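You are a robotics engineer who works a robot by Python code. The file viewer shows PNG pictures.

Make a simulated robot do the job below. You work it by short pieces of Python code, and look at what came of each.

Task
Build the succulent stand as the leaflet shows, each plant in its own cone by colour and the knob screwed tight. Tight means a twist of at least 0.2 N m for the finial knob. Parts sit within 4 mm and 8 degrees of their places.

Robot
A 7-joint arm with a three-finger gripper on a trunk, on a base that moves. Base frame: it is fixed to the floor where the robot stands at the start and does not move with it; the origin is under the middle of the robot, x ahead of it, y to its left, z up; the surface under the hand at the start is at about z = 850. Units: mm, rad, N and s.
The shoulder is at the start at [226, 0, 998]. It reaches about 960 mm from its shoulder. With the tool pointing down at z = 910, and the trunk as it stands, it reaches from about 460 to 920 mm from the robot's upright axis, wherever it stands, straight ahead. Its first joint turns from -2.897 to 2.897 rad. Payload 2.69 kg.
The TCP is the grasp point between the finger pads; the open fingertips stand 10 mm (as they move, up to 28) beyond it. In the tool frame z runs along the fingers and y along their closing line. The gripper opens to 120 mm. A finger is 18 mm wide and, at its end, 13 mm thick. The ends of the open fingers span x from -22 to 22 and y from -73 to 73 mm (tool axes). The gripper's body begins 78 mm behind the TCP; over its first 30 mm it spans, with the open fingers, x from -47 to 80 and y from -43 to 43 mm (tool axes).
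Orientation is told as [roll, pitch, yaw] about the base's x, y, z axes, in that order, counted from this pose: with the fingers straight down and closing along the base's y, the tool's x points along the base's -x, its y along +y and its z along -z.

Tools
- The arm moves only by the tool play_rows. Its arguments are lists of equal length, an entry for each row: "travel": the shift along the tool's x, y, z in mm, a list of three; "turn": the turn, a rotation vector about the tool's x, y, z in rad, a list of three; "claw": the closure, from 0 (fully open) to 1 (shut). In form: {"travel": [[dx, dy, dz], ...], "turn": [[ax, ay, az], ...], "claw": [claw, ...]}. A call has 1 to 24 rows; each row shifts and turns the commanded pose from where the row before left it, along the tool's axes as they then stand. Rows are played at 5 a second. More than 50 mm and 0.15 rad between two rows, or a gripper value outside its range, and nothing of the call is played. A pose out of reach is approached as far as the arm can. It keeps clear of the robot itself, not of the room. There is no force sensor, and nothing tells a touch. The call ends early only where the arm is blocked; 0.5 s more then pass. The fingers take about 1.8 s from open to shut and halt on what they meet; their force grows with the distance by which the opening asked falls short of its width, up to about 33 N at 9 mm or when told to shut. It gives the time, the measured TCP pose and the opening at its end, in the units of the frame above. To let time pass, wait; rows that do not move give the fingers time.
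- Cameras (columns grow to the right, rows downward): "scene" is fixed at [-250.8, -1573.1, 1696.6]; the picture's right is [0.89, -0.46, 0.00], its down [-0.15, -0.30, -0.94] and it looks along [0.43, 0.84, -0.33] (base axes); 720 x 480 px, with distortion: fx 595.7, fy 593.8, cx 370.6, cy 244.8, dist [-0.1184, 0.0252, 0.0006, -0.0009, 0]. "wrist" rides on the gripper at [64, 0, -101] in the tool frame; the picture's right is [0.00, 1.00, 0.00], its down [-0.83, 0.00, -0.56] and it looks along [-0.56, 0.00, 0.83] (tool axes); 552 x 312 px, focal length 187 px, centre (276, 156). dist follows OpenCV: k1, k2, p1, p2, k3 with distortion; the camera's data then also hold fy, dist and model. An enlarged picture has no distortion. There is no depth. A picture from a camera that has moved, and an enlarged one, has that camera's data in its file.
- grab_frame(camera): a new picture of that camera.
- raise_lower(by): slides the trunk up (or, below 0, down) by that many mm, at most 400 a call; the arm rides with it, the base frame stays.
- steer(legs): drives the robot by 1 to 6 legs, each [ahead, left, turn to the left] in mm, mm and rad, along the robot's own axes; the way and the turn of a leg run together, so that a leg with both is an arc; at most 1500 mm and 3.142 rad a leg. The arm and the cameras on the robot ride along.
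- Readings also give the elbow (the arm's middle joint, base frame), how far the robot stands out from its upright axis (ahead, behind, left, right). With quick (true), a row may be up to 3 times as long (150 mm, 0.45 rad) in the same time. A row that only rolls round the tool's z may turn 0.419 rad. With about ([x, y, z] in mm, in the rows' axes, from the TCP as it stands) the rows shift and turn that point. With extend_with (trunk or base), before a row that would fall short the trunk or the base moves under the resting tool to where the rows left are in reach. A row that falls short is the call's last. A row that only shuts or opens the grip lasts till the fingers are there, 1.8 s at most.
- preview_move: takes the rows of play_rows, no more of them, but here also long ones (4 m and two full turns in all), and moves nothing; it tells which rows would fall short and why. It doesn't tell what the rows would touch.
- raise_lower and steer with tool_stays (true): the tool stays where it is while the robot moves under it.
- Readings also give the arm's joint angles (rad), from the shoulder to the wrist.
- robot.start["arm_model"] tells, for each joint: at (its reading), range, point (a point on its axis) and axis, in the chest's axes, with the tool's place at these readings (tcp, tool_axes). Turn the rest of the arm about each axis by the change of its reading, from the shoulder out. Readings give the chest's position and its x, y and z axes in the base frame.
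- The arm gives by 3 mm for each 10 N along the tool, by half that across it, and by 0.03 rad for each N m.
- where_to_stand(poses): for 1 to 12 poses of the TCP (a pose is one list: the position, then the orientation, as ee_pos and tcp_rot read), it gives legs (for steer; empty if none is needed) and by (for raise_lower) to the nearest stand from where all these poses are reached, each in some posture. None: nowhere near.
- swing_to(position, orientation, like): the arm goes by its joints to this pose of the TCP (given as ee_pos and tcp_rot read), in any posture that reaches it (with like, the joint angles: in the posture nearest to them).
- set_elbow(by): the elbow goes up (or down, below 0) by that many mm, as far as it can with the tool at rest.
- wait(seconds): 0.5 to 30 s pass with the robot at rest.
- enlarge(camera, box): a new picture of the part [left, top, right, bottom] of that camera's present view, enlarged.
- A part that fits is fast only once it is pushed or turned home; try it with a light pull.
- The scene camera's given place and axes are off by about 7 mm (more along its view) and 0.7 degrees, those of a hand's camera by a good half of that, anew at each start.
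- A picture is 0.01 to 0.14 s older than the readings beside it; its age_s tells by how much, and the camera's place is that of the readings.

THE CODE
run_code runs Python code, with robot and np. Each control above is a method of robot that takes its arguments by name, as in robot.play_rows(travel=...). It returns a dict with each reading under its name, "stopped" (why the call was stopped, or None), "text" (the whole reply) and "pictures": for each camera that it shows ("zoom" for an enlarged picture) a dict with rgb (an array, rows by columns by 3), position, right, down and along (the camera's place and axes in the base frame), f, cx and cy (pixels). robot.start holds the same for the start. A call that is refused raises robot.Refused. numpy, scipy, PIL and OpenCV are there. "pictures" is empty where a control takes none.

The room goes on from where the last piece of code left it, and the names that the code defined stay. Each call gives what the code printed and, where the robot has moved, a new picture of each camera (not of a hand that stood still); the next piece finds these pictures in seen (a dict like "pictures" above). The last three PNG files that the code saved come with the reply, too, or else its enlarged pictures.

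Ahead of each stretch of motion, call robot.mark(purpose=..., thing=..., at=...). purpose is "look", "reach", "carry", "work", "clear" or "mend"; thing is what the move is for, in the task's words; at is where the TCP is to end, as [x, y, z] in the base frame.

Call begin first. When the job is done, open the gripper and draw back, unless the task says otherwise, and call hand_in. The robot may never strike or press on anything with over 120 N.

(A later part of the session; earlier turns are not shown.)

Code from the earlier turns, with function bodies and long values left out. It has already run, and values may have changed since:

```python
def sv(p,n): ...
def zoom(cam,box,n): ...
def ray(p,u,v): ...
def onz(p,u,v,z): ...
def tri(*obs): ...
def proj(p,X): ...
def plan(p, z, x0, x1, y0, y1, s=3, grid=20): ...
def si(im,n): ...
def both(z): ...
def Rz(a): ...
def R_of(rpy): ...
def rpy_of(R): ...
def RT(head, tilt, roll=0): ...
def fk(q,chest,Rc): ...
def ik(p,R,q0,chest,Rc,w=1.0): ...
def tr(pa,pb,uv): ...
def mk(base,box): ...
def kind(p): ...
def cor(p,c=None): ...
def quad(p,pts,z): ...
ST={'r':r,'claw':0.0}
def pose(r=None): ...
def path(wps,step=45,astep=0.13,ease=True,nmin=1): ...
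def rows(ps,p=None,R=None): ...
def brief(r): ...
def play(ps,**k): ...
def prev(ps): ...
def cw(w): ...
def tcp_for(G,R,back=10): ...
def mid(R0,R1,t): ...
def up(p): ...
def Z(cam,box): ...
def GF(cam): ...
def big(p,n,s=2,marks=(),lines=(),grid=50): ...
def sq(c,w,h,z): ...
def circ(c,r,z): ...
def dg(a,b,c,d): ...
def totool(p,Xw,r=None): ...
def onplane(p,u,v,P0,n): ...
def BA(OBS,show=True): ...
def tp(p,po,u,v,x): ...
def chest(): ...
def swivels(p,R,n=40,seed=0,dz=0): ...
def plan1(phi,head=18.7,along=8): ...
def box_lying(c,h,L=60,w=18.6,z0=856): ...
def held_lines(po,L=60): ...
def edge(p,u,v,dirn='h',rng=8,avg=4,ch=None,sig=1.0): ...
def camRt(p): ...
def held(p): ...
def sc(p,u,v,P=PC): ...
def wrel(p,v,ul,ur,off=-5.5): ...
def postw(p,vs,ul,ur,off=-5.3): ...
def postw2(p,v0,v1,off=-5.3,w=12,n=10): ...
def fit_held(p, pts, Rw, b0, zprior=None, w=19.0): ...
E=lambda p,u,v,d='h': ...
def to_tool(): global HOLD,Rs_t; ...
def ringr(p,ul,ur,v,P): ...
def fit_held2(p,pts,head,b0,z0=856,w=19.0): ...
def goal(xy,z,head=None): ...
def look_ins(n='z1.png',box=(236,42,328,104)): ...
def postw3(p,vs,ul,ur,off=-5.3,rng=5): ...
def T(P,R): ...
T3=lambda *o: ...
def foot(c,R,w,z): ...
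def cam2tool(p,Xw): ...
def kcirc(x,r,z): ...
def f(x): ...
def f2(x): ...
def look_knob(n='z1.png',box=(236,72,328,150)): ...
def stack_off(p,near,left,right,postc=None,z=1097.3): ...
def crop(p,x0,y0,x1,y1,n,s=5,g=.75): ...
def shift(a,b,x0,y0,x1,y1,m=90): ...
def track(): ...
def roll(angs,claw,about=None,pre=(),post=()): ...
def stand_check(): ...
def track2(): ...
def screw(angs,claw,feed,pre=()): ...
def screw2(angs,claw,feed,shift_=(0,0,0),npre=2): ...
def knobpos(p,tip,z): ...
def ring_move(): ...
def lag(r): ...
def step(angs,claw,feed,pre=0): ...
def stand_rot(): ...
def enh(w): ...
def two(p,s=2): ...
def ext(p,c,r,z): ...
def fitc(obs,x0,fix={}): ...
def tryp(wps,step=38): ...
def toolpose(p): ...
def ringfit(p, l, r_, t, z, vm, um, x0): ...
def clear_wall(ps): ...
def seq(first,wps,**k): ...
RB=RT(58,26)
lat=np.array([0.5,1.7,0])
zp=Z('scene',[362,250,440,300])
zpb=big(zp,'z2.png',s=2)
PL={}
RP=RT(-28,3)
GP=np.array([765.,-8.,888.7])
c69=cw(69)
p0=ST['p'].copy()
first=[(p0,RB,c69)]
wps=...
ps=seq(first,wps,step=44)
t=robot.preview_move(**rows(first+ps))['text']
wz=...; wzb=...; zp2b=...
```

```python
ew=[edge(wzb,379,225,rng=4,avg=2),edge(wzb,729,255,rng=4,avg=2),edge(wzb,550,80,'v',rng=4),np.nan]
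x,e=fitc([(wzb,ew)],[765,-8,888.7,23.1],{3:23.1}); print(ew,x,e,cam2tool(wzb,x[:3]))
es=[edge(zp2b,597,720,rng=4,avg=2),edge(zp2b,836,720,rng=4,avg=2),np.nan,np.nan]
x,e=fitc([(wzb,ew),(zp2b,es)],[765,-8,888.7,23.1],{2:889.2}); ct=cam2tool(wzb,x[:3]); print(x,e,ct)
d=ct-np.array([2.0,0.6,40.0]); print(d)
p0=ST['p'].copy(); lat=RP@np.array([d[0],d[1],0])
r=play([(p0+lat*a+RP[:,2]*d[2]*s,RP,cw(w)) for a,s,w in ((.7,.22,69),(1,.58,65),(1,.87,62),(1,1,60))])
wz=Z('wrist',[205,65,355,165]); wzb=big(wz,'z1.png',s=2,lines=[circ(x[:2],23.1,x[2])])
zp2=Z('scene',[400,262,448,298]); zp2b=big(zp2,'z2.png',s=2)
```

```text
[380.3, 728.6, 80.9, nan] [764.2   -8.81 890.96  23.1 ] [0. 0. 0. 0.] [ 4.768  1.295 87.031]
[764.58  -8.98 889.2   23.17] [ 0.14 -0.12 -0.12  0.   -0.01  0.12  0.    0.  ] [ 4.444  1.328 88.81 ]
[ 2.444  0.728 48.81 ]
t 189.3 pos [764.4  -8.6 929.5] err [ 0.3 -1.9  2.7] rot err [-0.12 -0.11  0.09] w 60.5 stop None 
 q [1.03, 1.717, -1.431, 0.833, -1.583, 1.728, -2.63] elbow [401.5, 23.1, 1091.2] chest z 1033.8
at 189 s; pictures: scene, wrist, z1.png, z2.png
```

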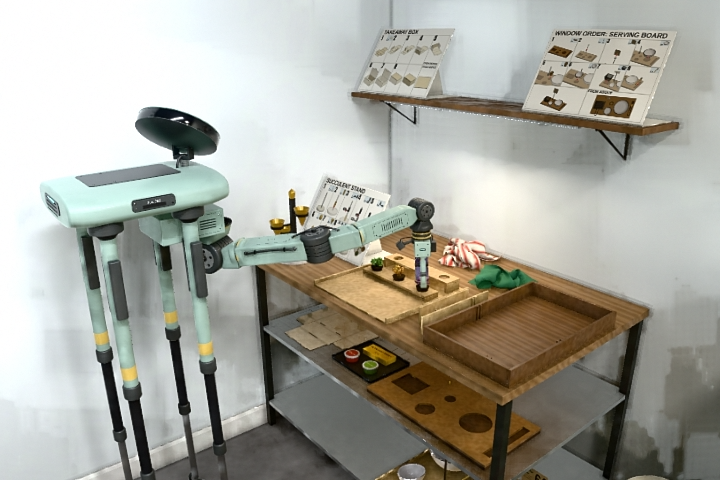

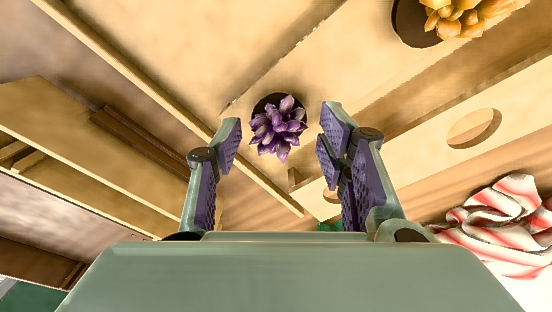

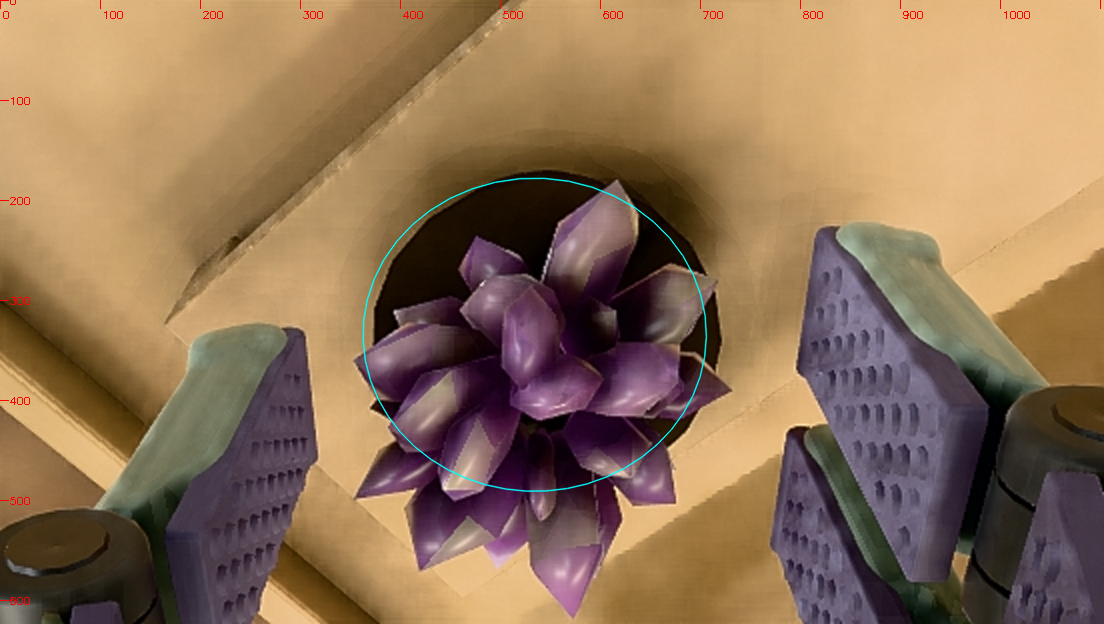

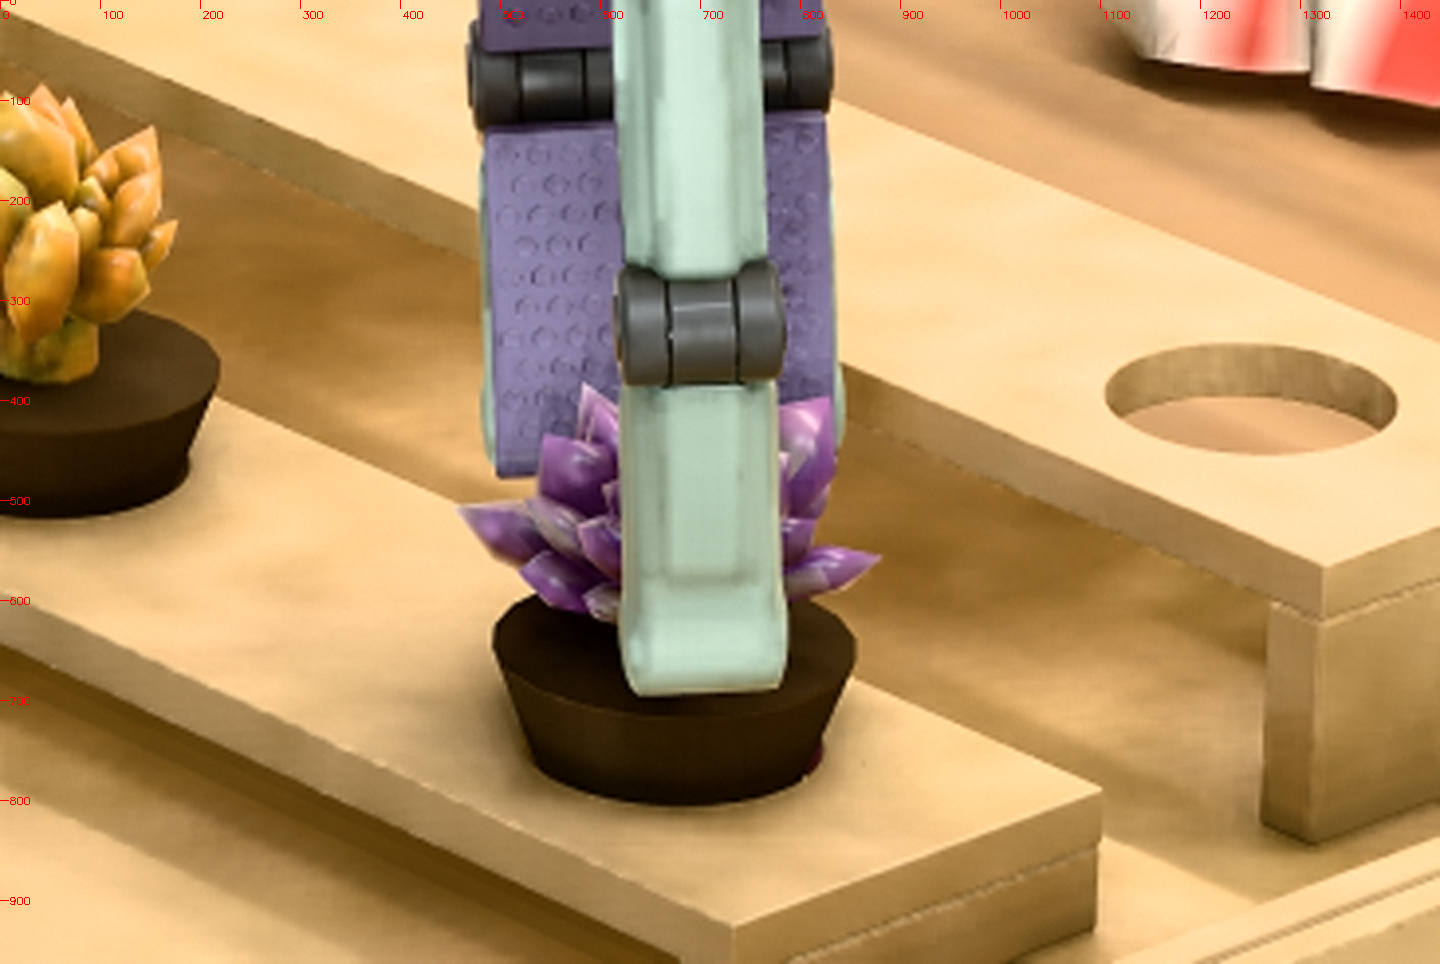

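```python
g=ST['p'].copy()
r=play([(g,RP,cw(36))])
wz=Z('wrist',[205,65,355,165]); wzb=big(wz,'z1.png',s=2)
zp2=Z('scene',[400,262,448,298]); zp2b=big(zp2,'z2.png',s=2)
```

```text
t 190.6 pos [764.4  -8.6 929.6] err [ 0.3 -1.9  2.8] rot err [-0.12 -0.11  0.09] w 43.4 stop None 
 q [1.03, 1.717, -1.431, 0.833, -1.583, 1.726, -2.63] elbow [401.5, 23.1, 1091.2] chest z 1033.8
at 191 s; pictures: scene, wrist, z1.png, z2.png
```

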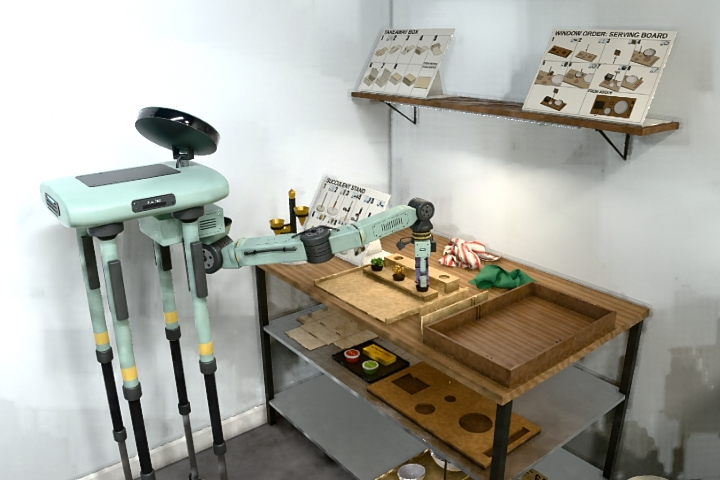

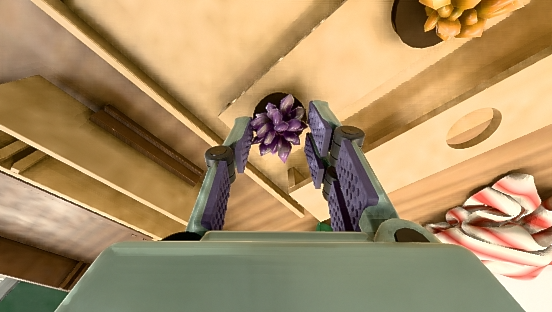

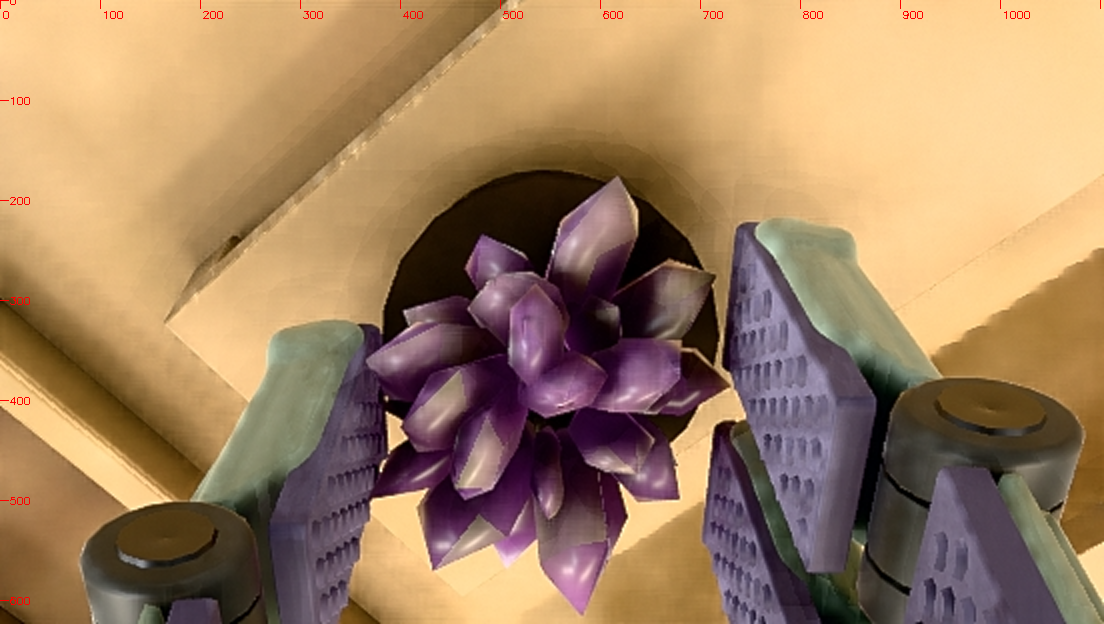

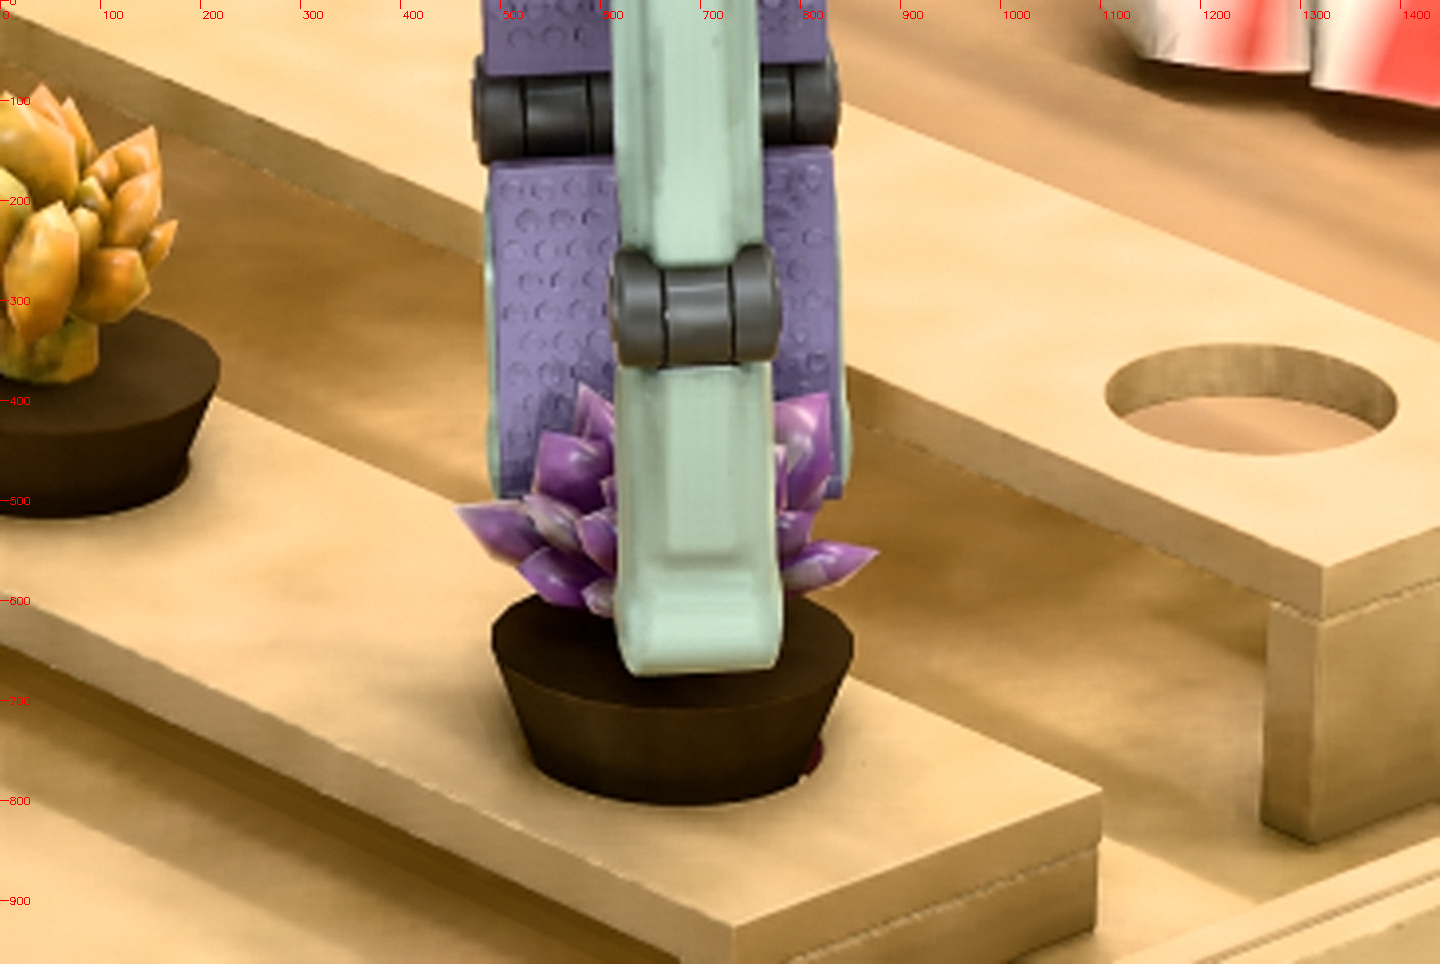

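```python
CP=cw(36)
robot.mark(purpose='carry',thing='purple plant',at=[502,626,991])
r=play([(g+[0,0,d],RP,CP) for d in (3,10,22,36,46)])
wz=Z('wrist',[205,65,355,165]); wzb=big(wz,'z1.png',s=2)
zp2=Z('scene',[396,255,450,298]); zp2b=big(zp2,'z2.png',s=2)
```

```text
t 192.0 pos [763.8  -7.4 976.5] err [-0.3 -0.7  3.7] rot err [-0.12 -0.11  0.09] w 43.4 stop None 
 q [0.986, 1.787, -1.415, 0.735, -1.564, 1.785, -2.677] elbow [408.1, 39.6, 1116.9] chest z 1033.8
at 192 s; pictures: scene, wrist, z1.png, z2.png
```

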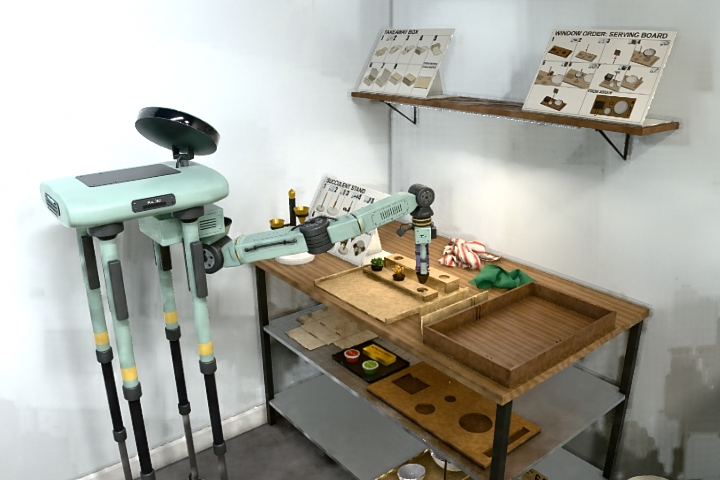

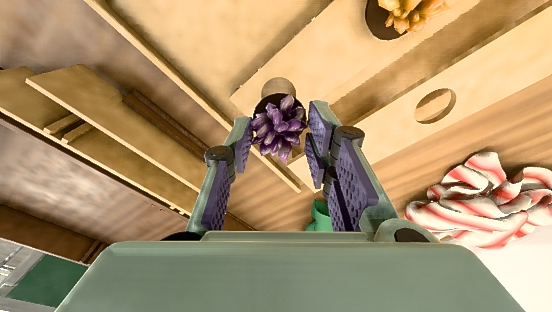

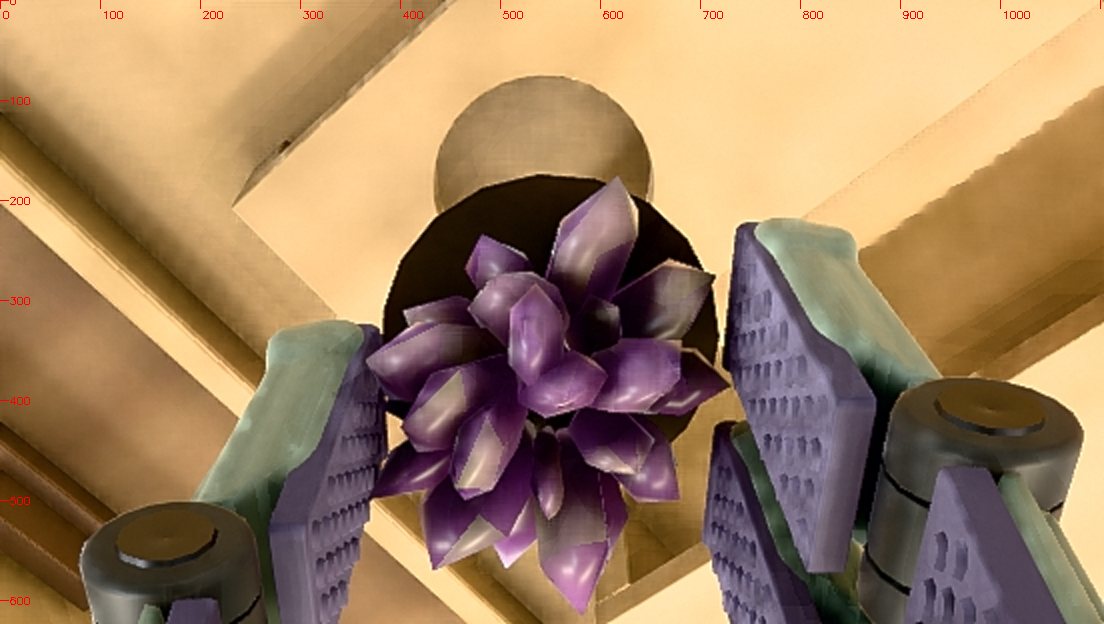

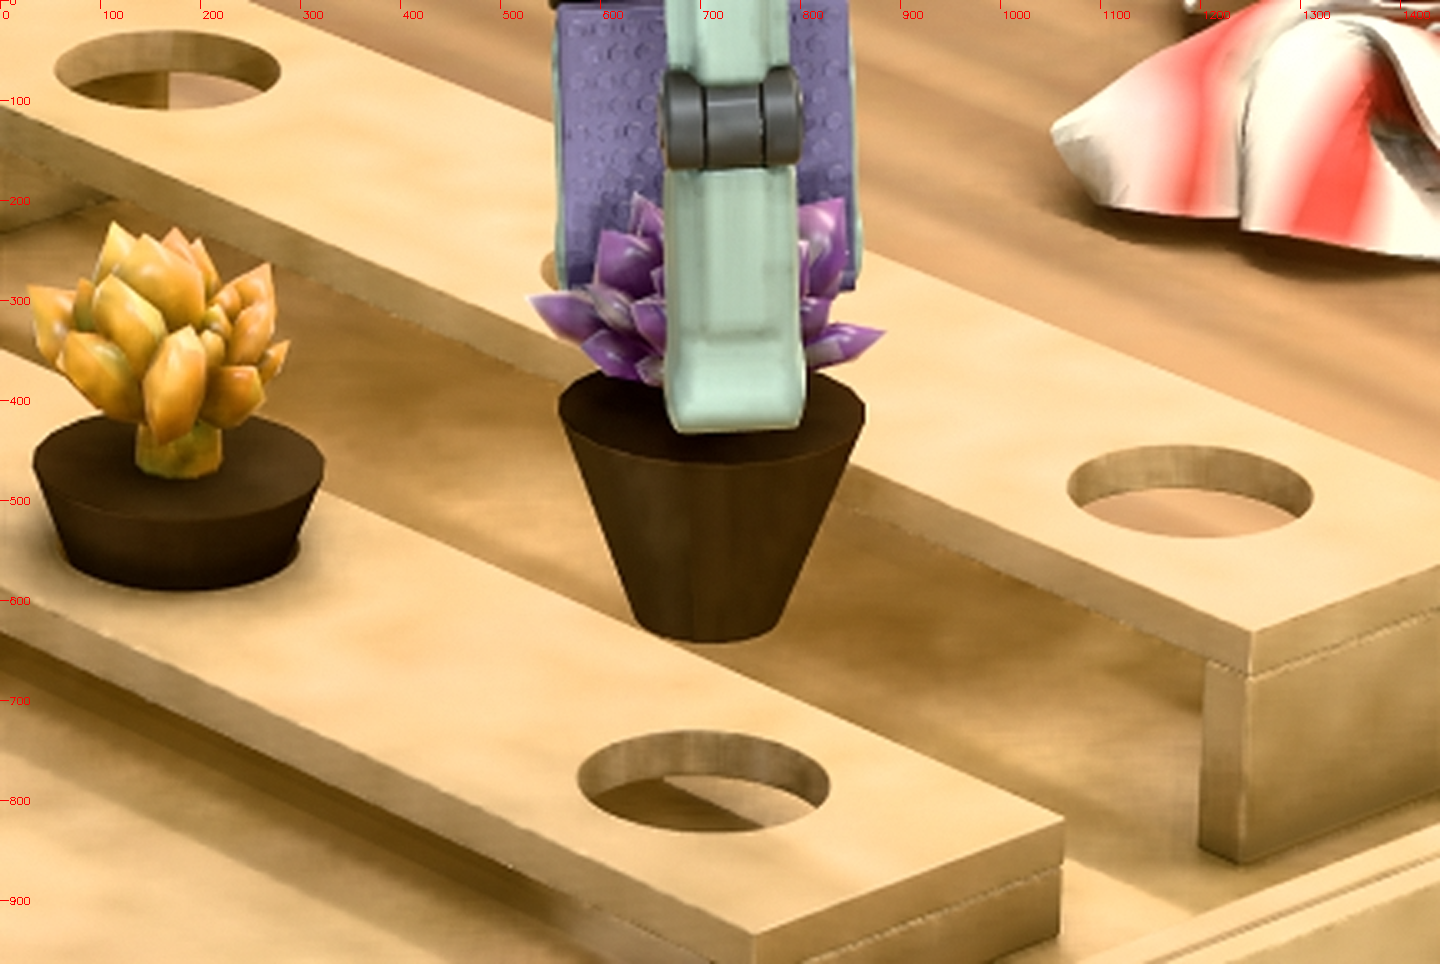

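```python
ew=[edge(wzb,383,325,rng=4,avg=2),edge(wzb,719,335,rng=4,avg=2),edge(wzb,550,174,'v',rng=4),np.nan]
es=[edge(zp2b,558,407,rng=4,avg=2),edge(zp2b,865,410,rng=4,avg=2),np.nan,edge(zp2b,711,463,'v',rng=4)]
x,e=fitc([(wzb,ew),(zp2b,es)],[765,-8,935,23.1],{3:23.1}); PT1=cam2tool(wzb,x[:3]); print(x,e,PT1)
print('bottom',fitc([(zp2b,[637,776,np.nan,643])],[765,-8,903,11],{1:x[1]}))
RB=RT(8,3); C1=np.array([501.8,626.2])
wps=[((751,28,1025),RT(-25,3),CP),((692,220,1075),RT(-13,3),CP),((632,450,1090),RT(0,3),CP),((600,578,1088),RT(5,3),CP),((552,630,1074),RT(7,3),CP),(np.array([C1[0],C1[1]+1,961+33+12])-RB@PT1,RB,CP)]
ps=path(wps,step=40); t=robot.preview_move(**rows(ps))['text']; print(len(ps),t,clear_wall(ps))
def armclear(q=None):
    ch,Rc=chest(); pts=fk(np.array(ST['r']['joint angles']) if q is None else q,ch,Rc)[2]
    def dseg(P,a,b): s=np.clip((P-a)@(b-a)/((b-a)@(b-a)),0,1); return np.linalg.norm(P-a-s*(b-a))
    return {n:round(min(dseg(np.array(P,float),pts[i],pts[i+1]) for i in (2,3,4))) for n,P in [('knob',(514,555,1134)),('plant3',(525,484,1103)),('plant2',(443,543,1048))]}
if 'every row' in t:
    r=play(ps); print(armclear())
    wz=Z('wrist',[200,45,360,165]); wzb=big(wz,'z1.png',s=2,lines=[circ(C1,30,961)])
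    zs2=Z('scene',[262,185,330,250]); zs2b=big(zs2,'z2.png',s=2)
```

```text
[764.69  -7.85 936.66  23.1 ] [-0.54  0.6   0.1   0.    0.01 -0.01  0.    0.17] [ 1.372  0.44  39.371]
bottom (array([764.89,  -7.85, 902.32,  10.52]), array([ 0., -0.,  0.,  0.]))
22 every row is in reach 45.3
t 196.8 pos [ 498.4  625.3 1047.9] err [-2.8 -1.4  2.5] rot err [-0.14  0.17 -0.1 ] w 43.4 stop None 
 q [0.255, 1.957, -1.309, 1.531, -1.234, 1.824, -1.7] elbow [460.0, 280.3, 1181.1] chest z 1035.1
{'knob': 130, 'plant3': 143, 'plant2': 212}
at 197 s; pictures: scene, wrist, z1.png, z2.png
```

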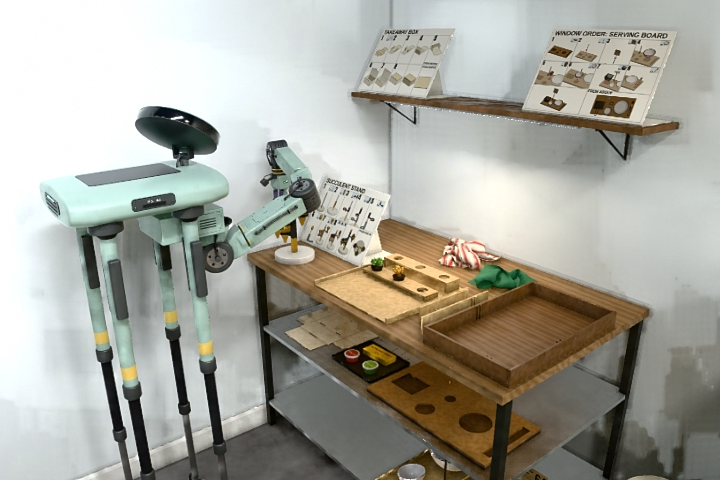

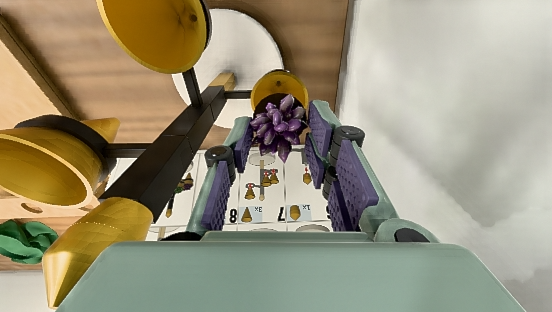

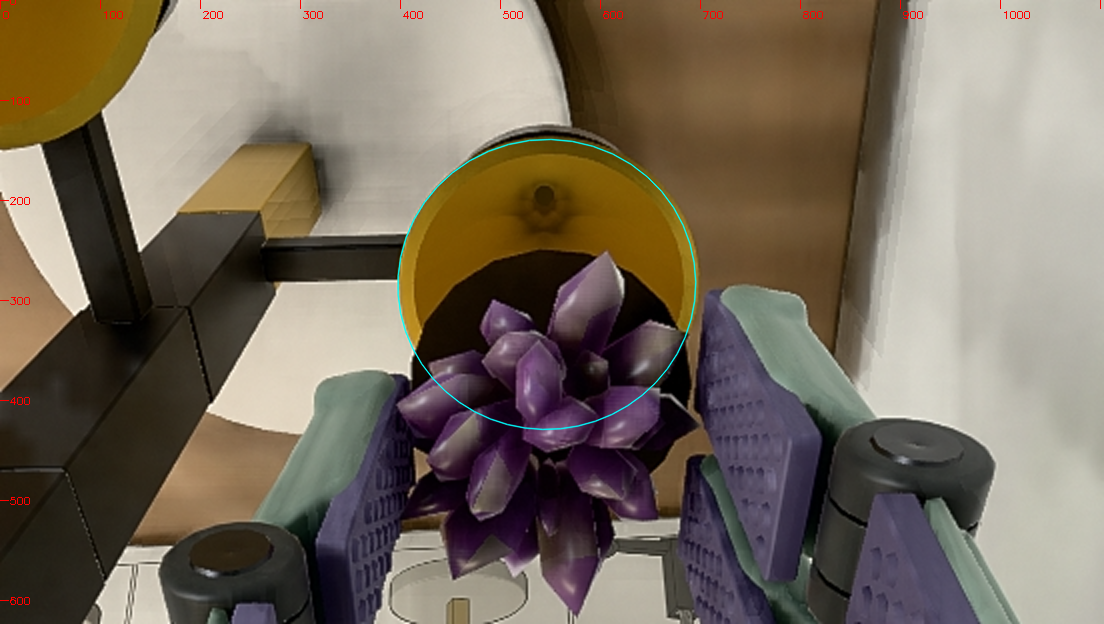

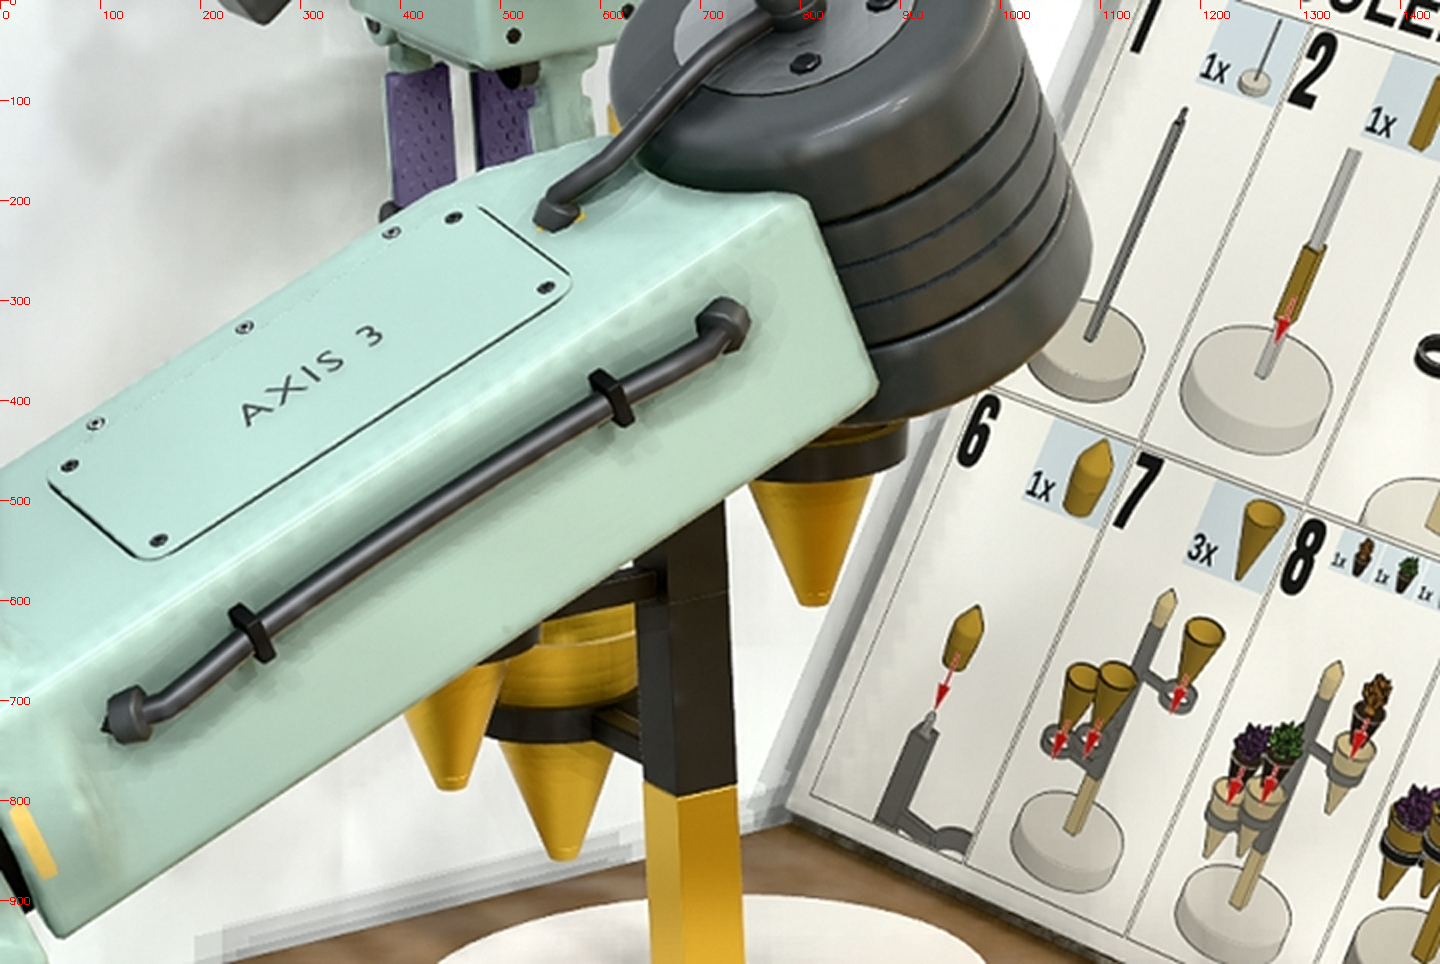

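```python
ec=[edge(wzb,398,283,rng=4,avg=3),edge(wzb,698,283,rng=4,avg=3),edge(wzb,548,139,'v',rng=3),np.nan]
for fx in ({3:30},{3:30,2:961.5}): print(fitc([(wzb,ec)],[502,626,961,30],fx))
ei=[edge(wzb,414,283,rng=4,avg=3),edge(wzb,684,283,rng=4,avg=3),edge(wzb,548,153,'v',rng=3),np.nan]
print('inner',fitc([(wzb,ei)],[502,626,961,27],{2:961.5}))
a,Rm=toolpose(wzb); pp=a+Rm@PT1; print('plug by grip',pp, ext(wzb,pp[:2],23.1,pp[2]), edge(wzb,548,250,'v',rng=4), edge(wzb,692,375,rng=4,avg=2))
ch,Rc=chest(); q,e_,el_=ik(ST['p']+[0,0,-57],RB,np.array(ST['r']['joint angles']),ch,Rc); print(q.round(2),el_.round(),armclear(q))
```

```text
(array([502.03, 626.51, 960.87,  30.  ]), array([ 0.,  0., -0.,  0.]))
(array([501.9 , 626.49, 961.5 ,  30.  ]), array([-0.09,  0.09,  0.01,  0.  ]))
inner (array([501.25, 626.55, 961.5 ,  27.09]), array([ 0.,  0., -0.,  0.]))
plug by grip [ 498.899  626.357 1009.256] [407.549 695.521 250.274 513.376] 250.0 689.9
[ 0.28  1.88 -1.37  1.62 -1.3   1.74 -1.67] [ 473.  271. 1151.] {'knob': 79, 'plant3': 99, 'plant2': 167}
at 197 s; pictures: none, as the robot has not moved
```

```python
p0=ST['p'].copy(); lat=np.array([2.4,0.1,0])
robot.mark(purpose='carry',thing='purple plant',at=[float(v) for v in p0+lat+[0,0,-56.5]])
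r=play([(p0+lat*min(1,2.5*s)+[0,0,-56.5*s],RB,CP) for s in (.18,.45,.70,.87,.96,1.0)]); print(armclear())
wz=Z('wrist',[200,65,360,165]); wzb=big(wz,'z1.png',s=2,lines=[circ([501.8,626.5],30,961.2)])
zs2=Z('scene',[268,212,316,252]); zs2b=big(zs2,'z2.png',s=2)
```

```text
t 198.3 pos [500.7 626.2 992.8] err [-2.9 -0.6  3.9] rot err [-0.    0.43  0.02] w 43.4 stop None 
 q [0.279, 1.88, -1.367, 1.616, -1.293, 1.745, -1.676] elbow [474.7, 269.6, 1152.9] chest z 1035.2
{'knob': 82, 'plant3': 101, 'plant2': 170}
at 198 s; pictures: scene, wrist, z1.png, z2.png
```

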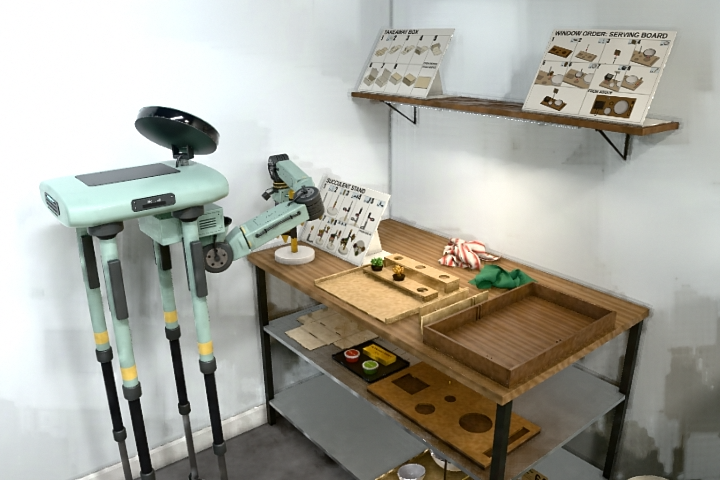

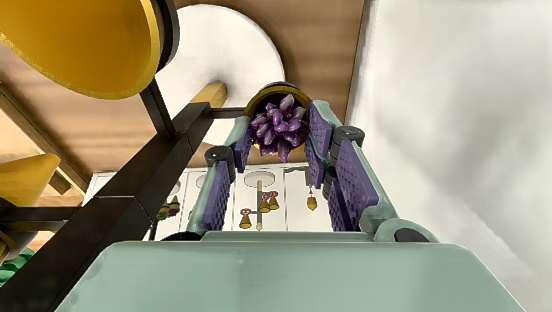

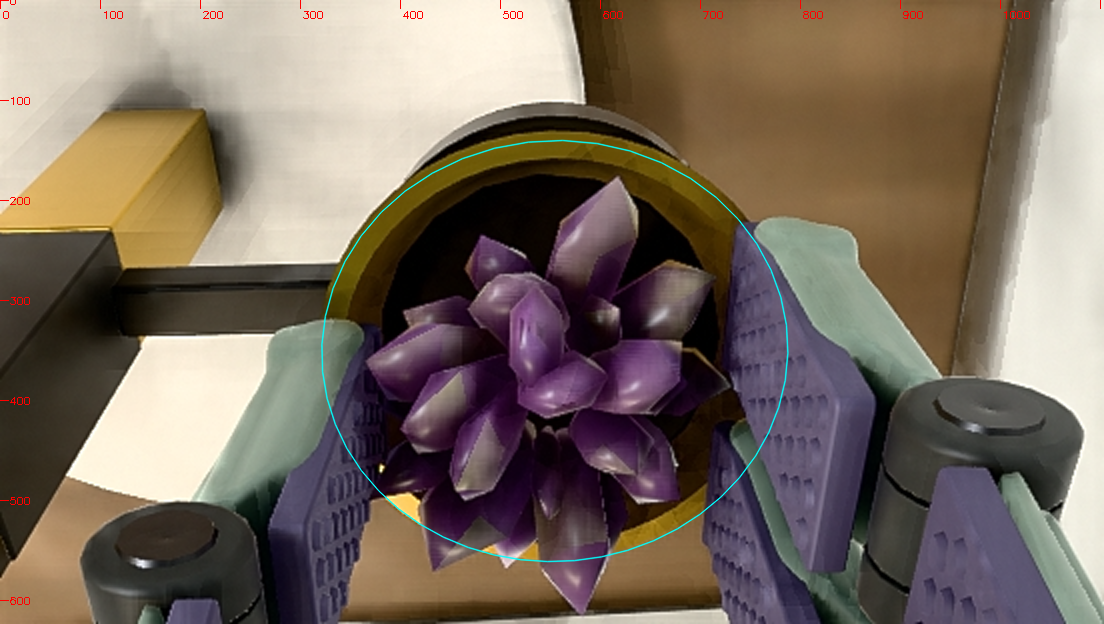

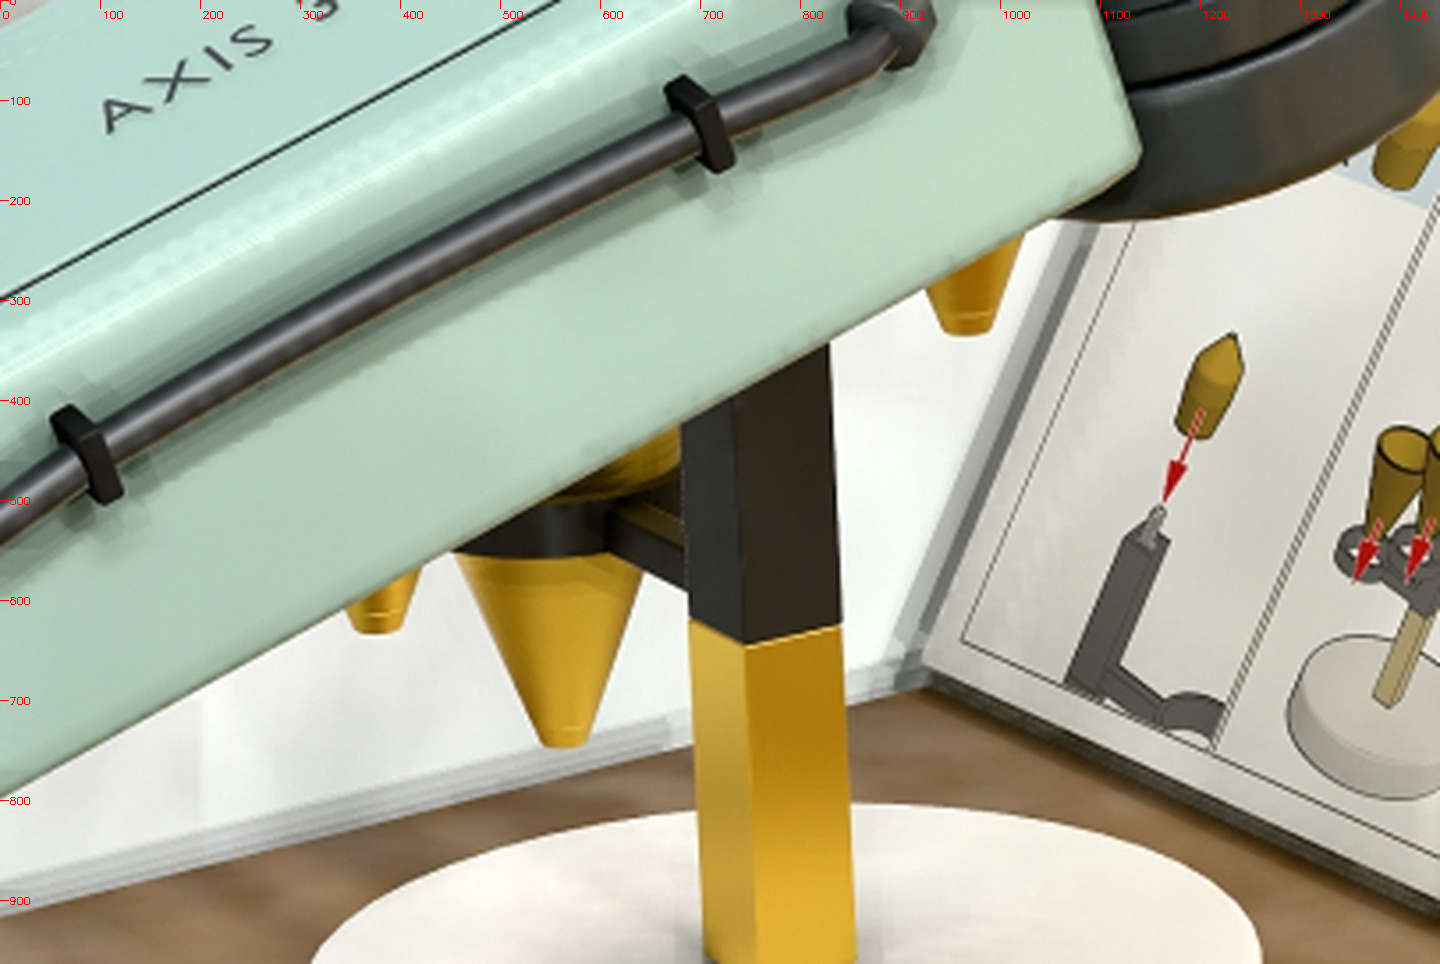

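```python
robot.mark(purpose='clear',thing='purple plant',at=[503,628,1050])
c56=cw(56)
r=play([(ST['p'].copy(),RB,c56)])
wz2=Z('wrist',[200,65,360,165]); wz2b=big(wz2,'z1.png',s=2)
```

```text
t 199.1 pos [502.5 624.3 990.7] err [-1.1 -2.5  1.8] rot err [-0.05 -0.04 -0.1 ] w 56.0 stop None 
 q [0.281, 1.881, -1.37, 1.621, -1.299, 1.744, -1.674] elbow [474.7, 269.6, 1152.9] chest z 1035.0
at 199 s; pictures: scene, wrist, z1.png
```

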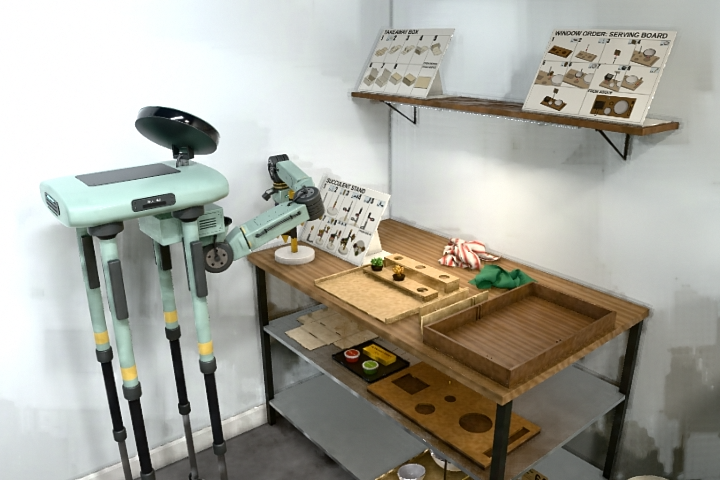

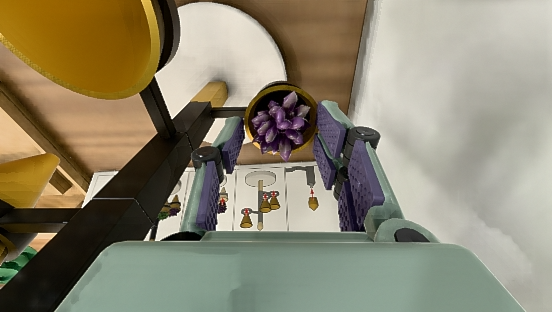

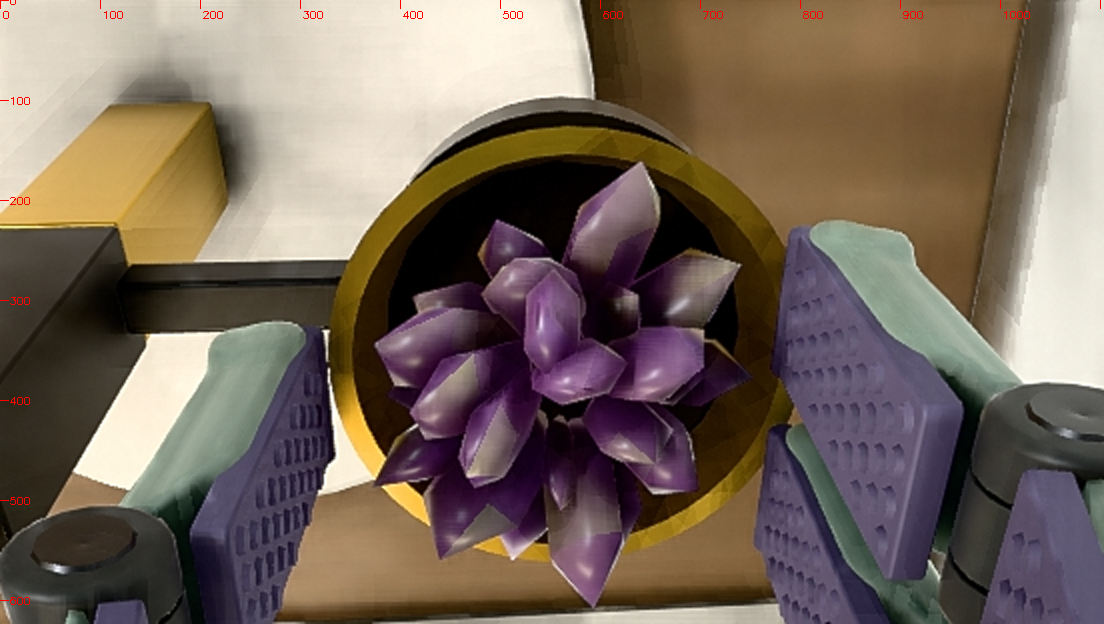

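```python
ec=[edge(wz2b,330,345,rng=4,avg=3),np.nan,edge(wz2b,568,126,'v',rng=3),np.nan]
xc,e=fitc([(wz2b,ec)],[502,626,961,30],{3:30,2:961.2}); print('rim',xc,e)
ep=[edge(wz2b,389,312,rng=4,avg=3),edge(wz2b,738,318,rng=4,avg=3),edge(wz2b,560,163,'v',rng=3),np.nan]
print('plug',fitc([(wz2b,ep)],[502,626,951,23.1],{3:23.1}), fitc([(wz2b,ep)],[502,626,951,23.1],{3:23.1,0:xc[0]}))
ch,Rc=chest()
for t_ in (3,7):
    for P_,h in [((500,380,1100),5),((452,450,1102),8),((441,510,1102),10),((441,543,1100),10)]:
        q,e_,el_=ik(np.array(P_,float),RT(h,t_),np.array([.6,1.95,-1.05,1.9,-1.2,1.85,-1.8]),ch,Rc,w=.3); print(t_,P_,q.round(2),round(e_,1))
    for P_,h in [((560,400,1158),40),((525,484,1156),50),((525,484,1156),20)]:
        q,e_,el_=ik(np.array(P_,float),RT(h,t_),np.array([.6,1.95,-1.05,1.6,-1.2,1.85,-2.6]),ch,Rc,w=.3); print(t_,P_,h,q.round(2),round(e_,1))
```

```text
rim [499.67 626.84 961.2   30.  ] [0. 0. 0. 0.]
plug (array([499.86, 626.39, 951.48,  23.1 ]), array([0., 0., 0., 0.])) (array([499.67, 626.36, 951.94,  23.1 ]), array([-0.07,  0.08, -0.05,  0.  ]))
3 (500, 380, 1100) [ 0.9   1.9  -0.97  1.88 -1.09  1.99 -1.84] 0.0
3 (452, 450, 1102) [ 0.74  1.95 -0.98  1.91 -1.03  1.94 -1.68] 0.0
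3 (441, 510, 1102) [ 0.58  2.   -1.05  1.84 -1.04  1.9  -1.64] 0.0
3 (441, 543, 1100) [ 0.48  2.02 -1.1   1.78 -1.06  1.89 -1.63] 0.0
3 (560, 400, 1158) 40 [ 0.8   2.05 -1.07  1.53 -1.08  1.99 -2.66] 0.0
3 (525, 484, 1156) 50 [ 0.6   2.05 -1.07  1.53 -1.09  1.99 -2.63] 0.0
3 (525, 484, 1156) 20 [ 0.62  2.11 -1.12  1.53 -1.05  1.95 -2.14] 0.0
7 (500, 380, 1100) [ 0.91  1.88 -0.94  1.93 -1.14  1.98 -1.82] 0.0
7 (452, 450, 1102) [ 0.76  1.96 -0.96  1.96 -1.07  1.92 -1.67] 0.0
7 (441, 510, 1102) [ 0.59  2.01 -1.03  1.88 -1.08  1.88 -1.63] 0.0
7 (441, 543, 1100) [ 0.5   2.03 -1.09  1.82 -1.11  1.86 -1.61] 0.0
7 (560, 400, 1158) 40 [ 0.81  1.99 -0.99  1.59 -1.15  1.99 -2.62] 0.0
7 (525, 484, 1156) 50 [ 0.62  2.01 -1.02  1.58 -1.13  1.96 -2.61] 0.0
7 (525, 484, 1156) 20 [ 0.65  2.1  -1.09  1.59 -1.09  1.91 -2.12] 0.0
at 199 s; pictures: none, as the robot has not moved
```

```python
RG_=RT(0,4); GG=np.array([715.,224.,888.7]); p0=ST['p'].copy()
wps=[(p0+[0,1,30],RB,c56),((512,630,1056),RB,c56),((556,630,1078),RT(7,3),c56),((602,578,1088),RT(5,3),c56),((634,450,1085),RT(3,4),cw(60)),((690,275,1030),RT(1,4),cw(66)),(tcp_for(GG+[0,0,11+46],RG_,29),RG_,cw(68))]
ps=path(wps,step=44); t=robot.preview_move(**rows(ps))['text']; print(len(ps),t,clear_wall(ps))
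if 'every row' in t:
    robot.mark(purpose='reach',thing='green plant',at=[float(v) for v in tcp_for(GG+[0,0,11],RG_,29)])
    r=play(ps)
    wz=Z('wrist',[215,65,345,145]); wzb=big(wz,'z1.png',s=2,lines=[circ(GG,23.1,888.7)])
    zs2=Z('scene',[262,180,330,270]); zs2b=big(zs2,'z2.png',s=2)
    zp2=Z('scene',[350,238,410,285]); zp2b=big(zp2,'z3.png',s=2)
```

```text
16 every row is in reach 43.9
t 203.3 pos [714.9 221.3 976.5] err [ 1.9 -2.7  1.9] rot err [-0.06  0.22 -0.12] w 67.8 stop None 
 q [0.993, 1.772, -1.335, 1.4, -1.45, 1.78, -2.485] elbow [404.3, 37.2, 1114.7] chest z 1034.8
at 203 s; pictures: scene, wrist, z1.png, z2.png, z3.png
```

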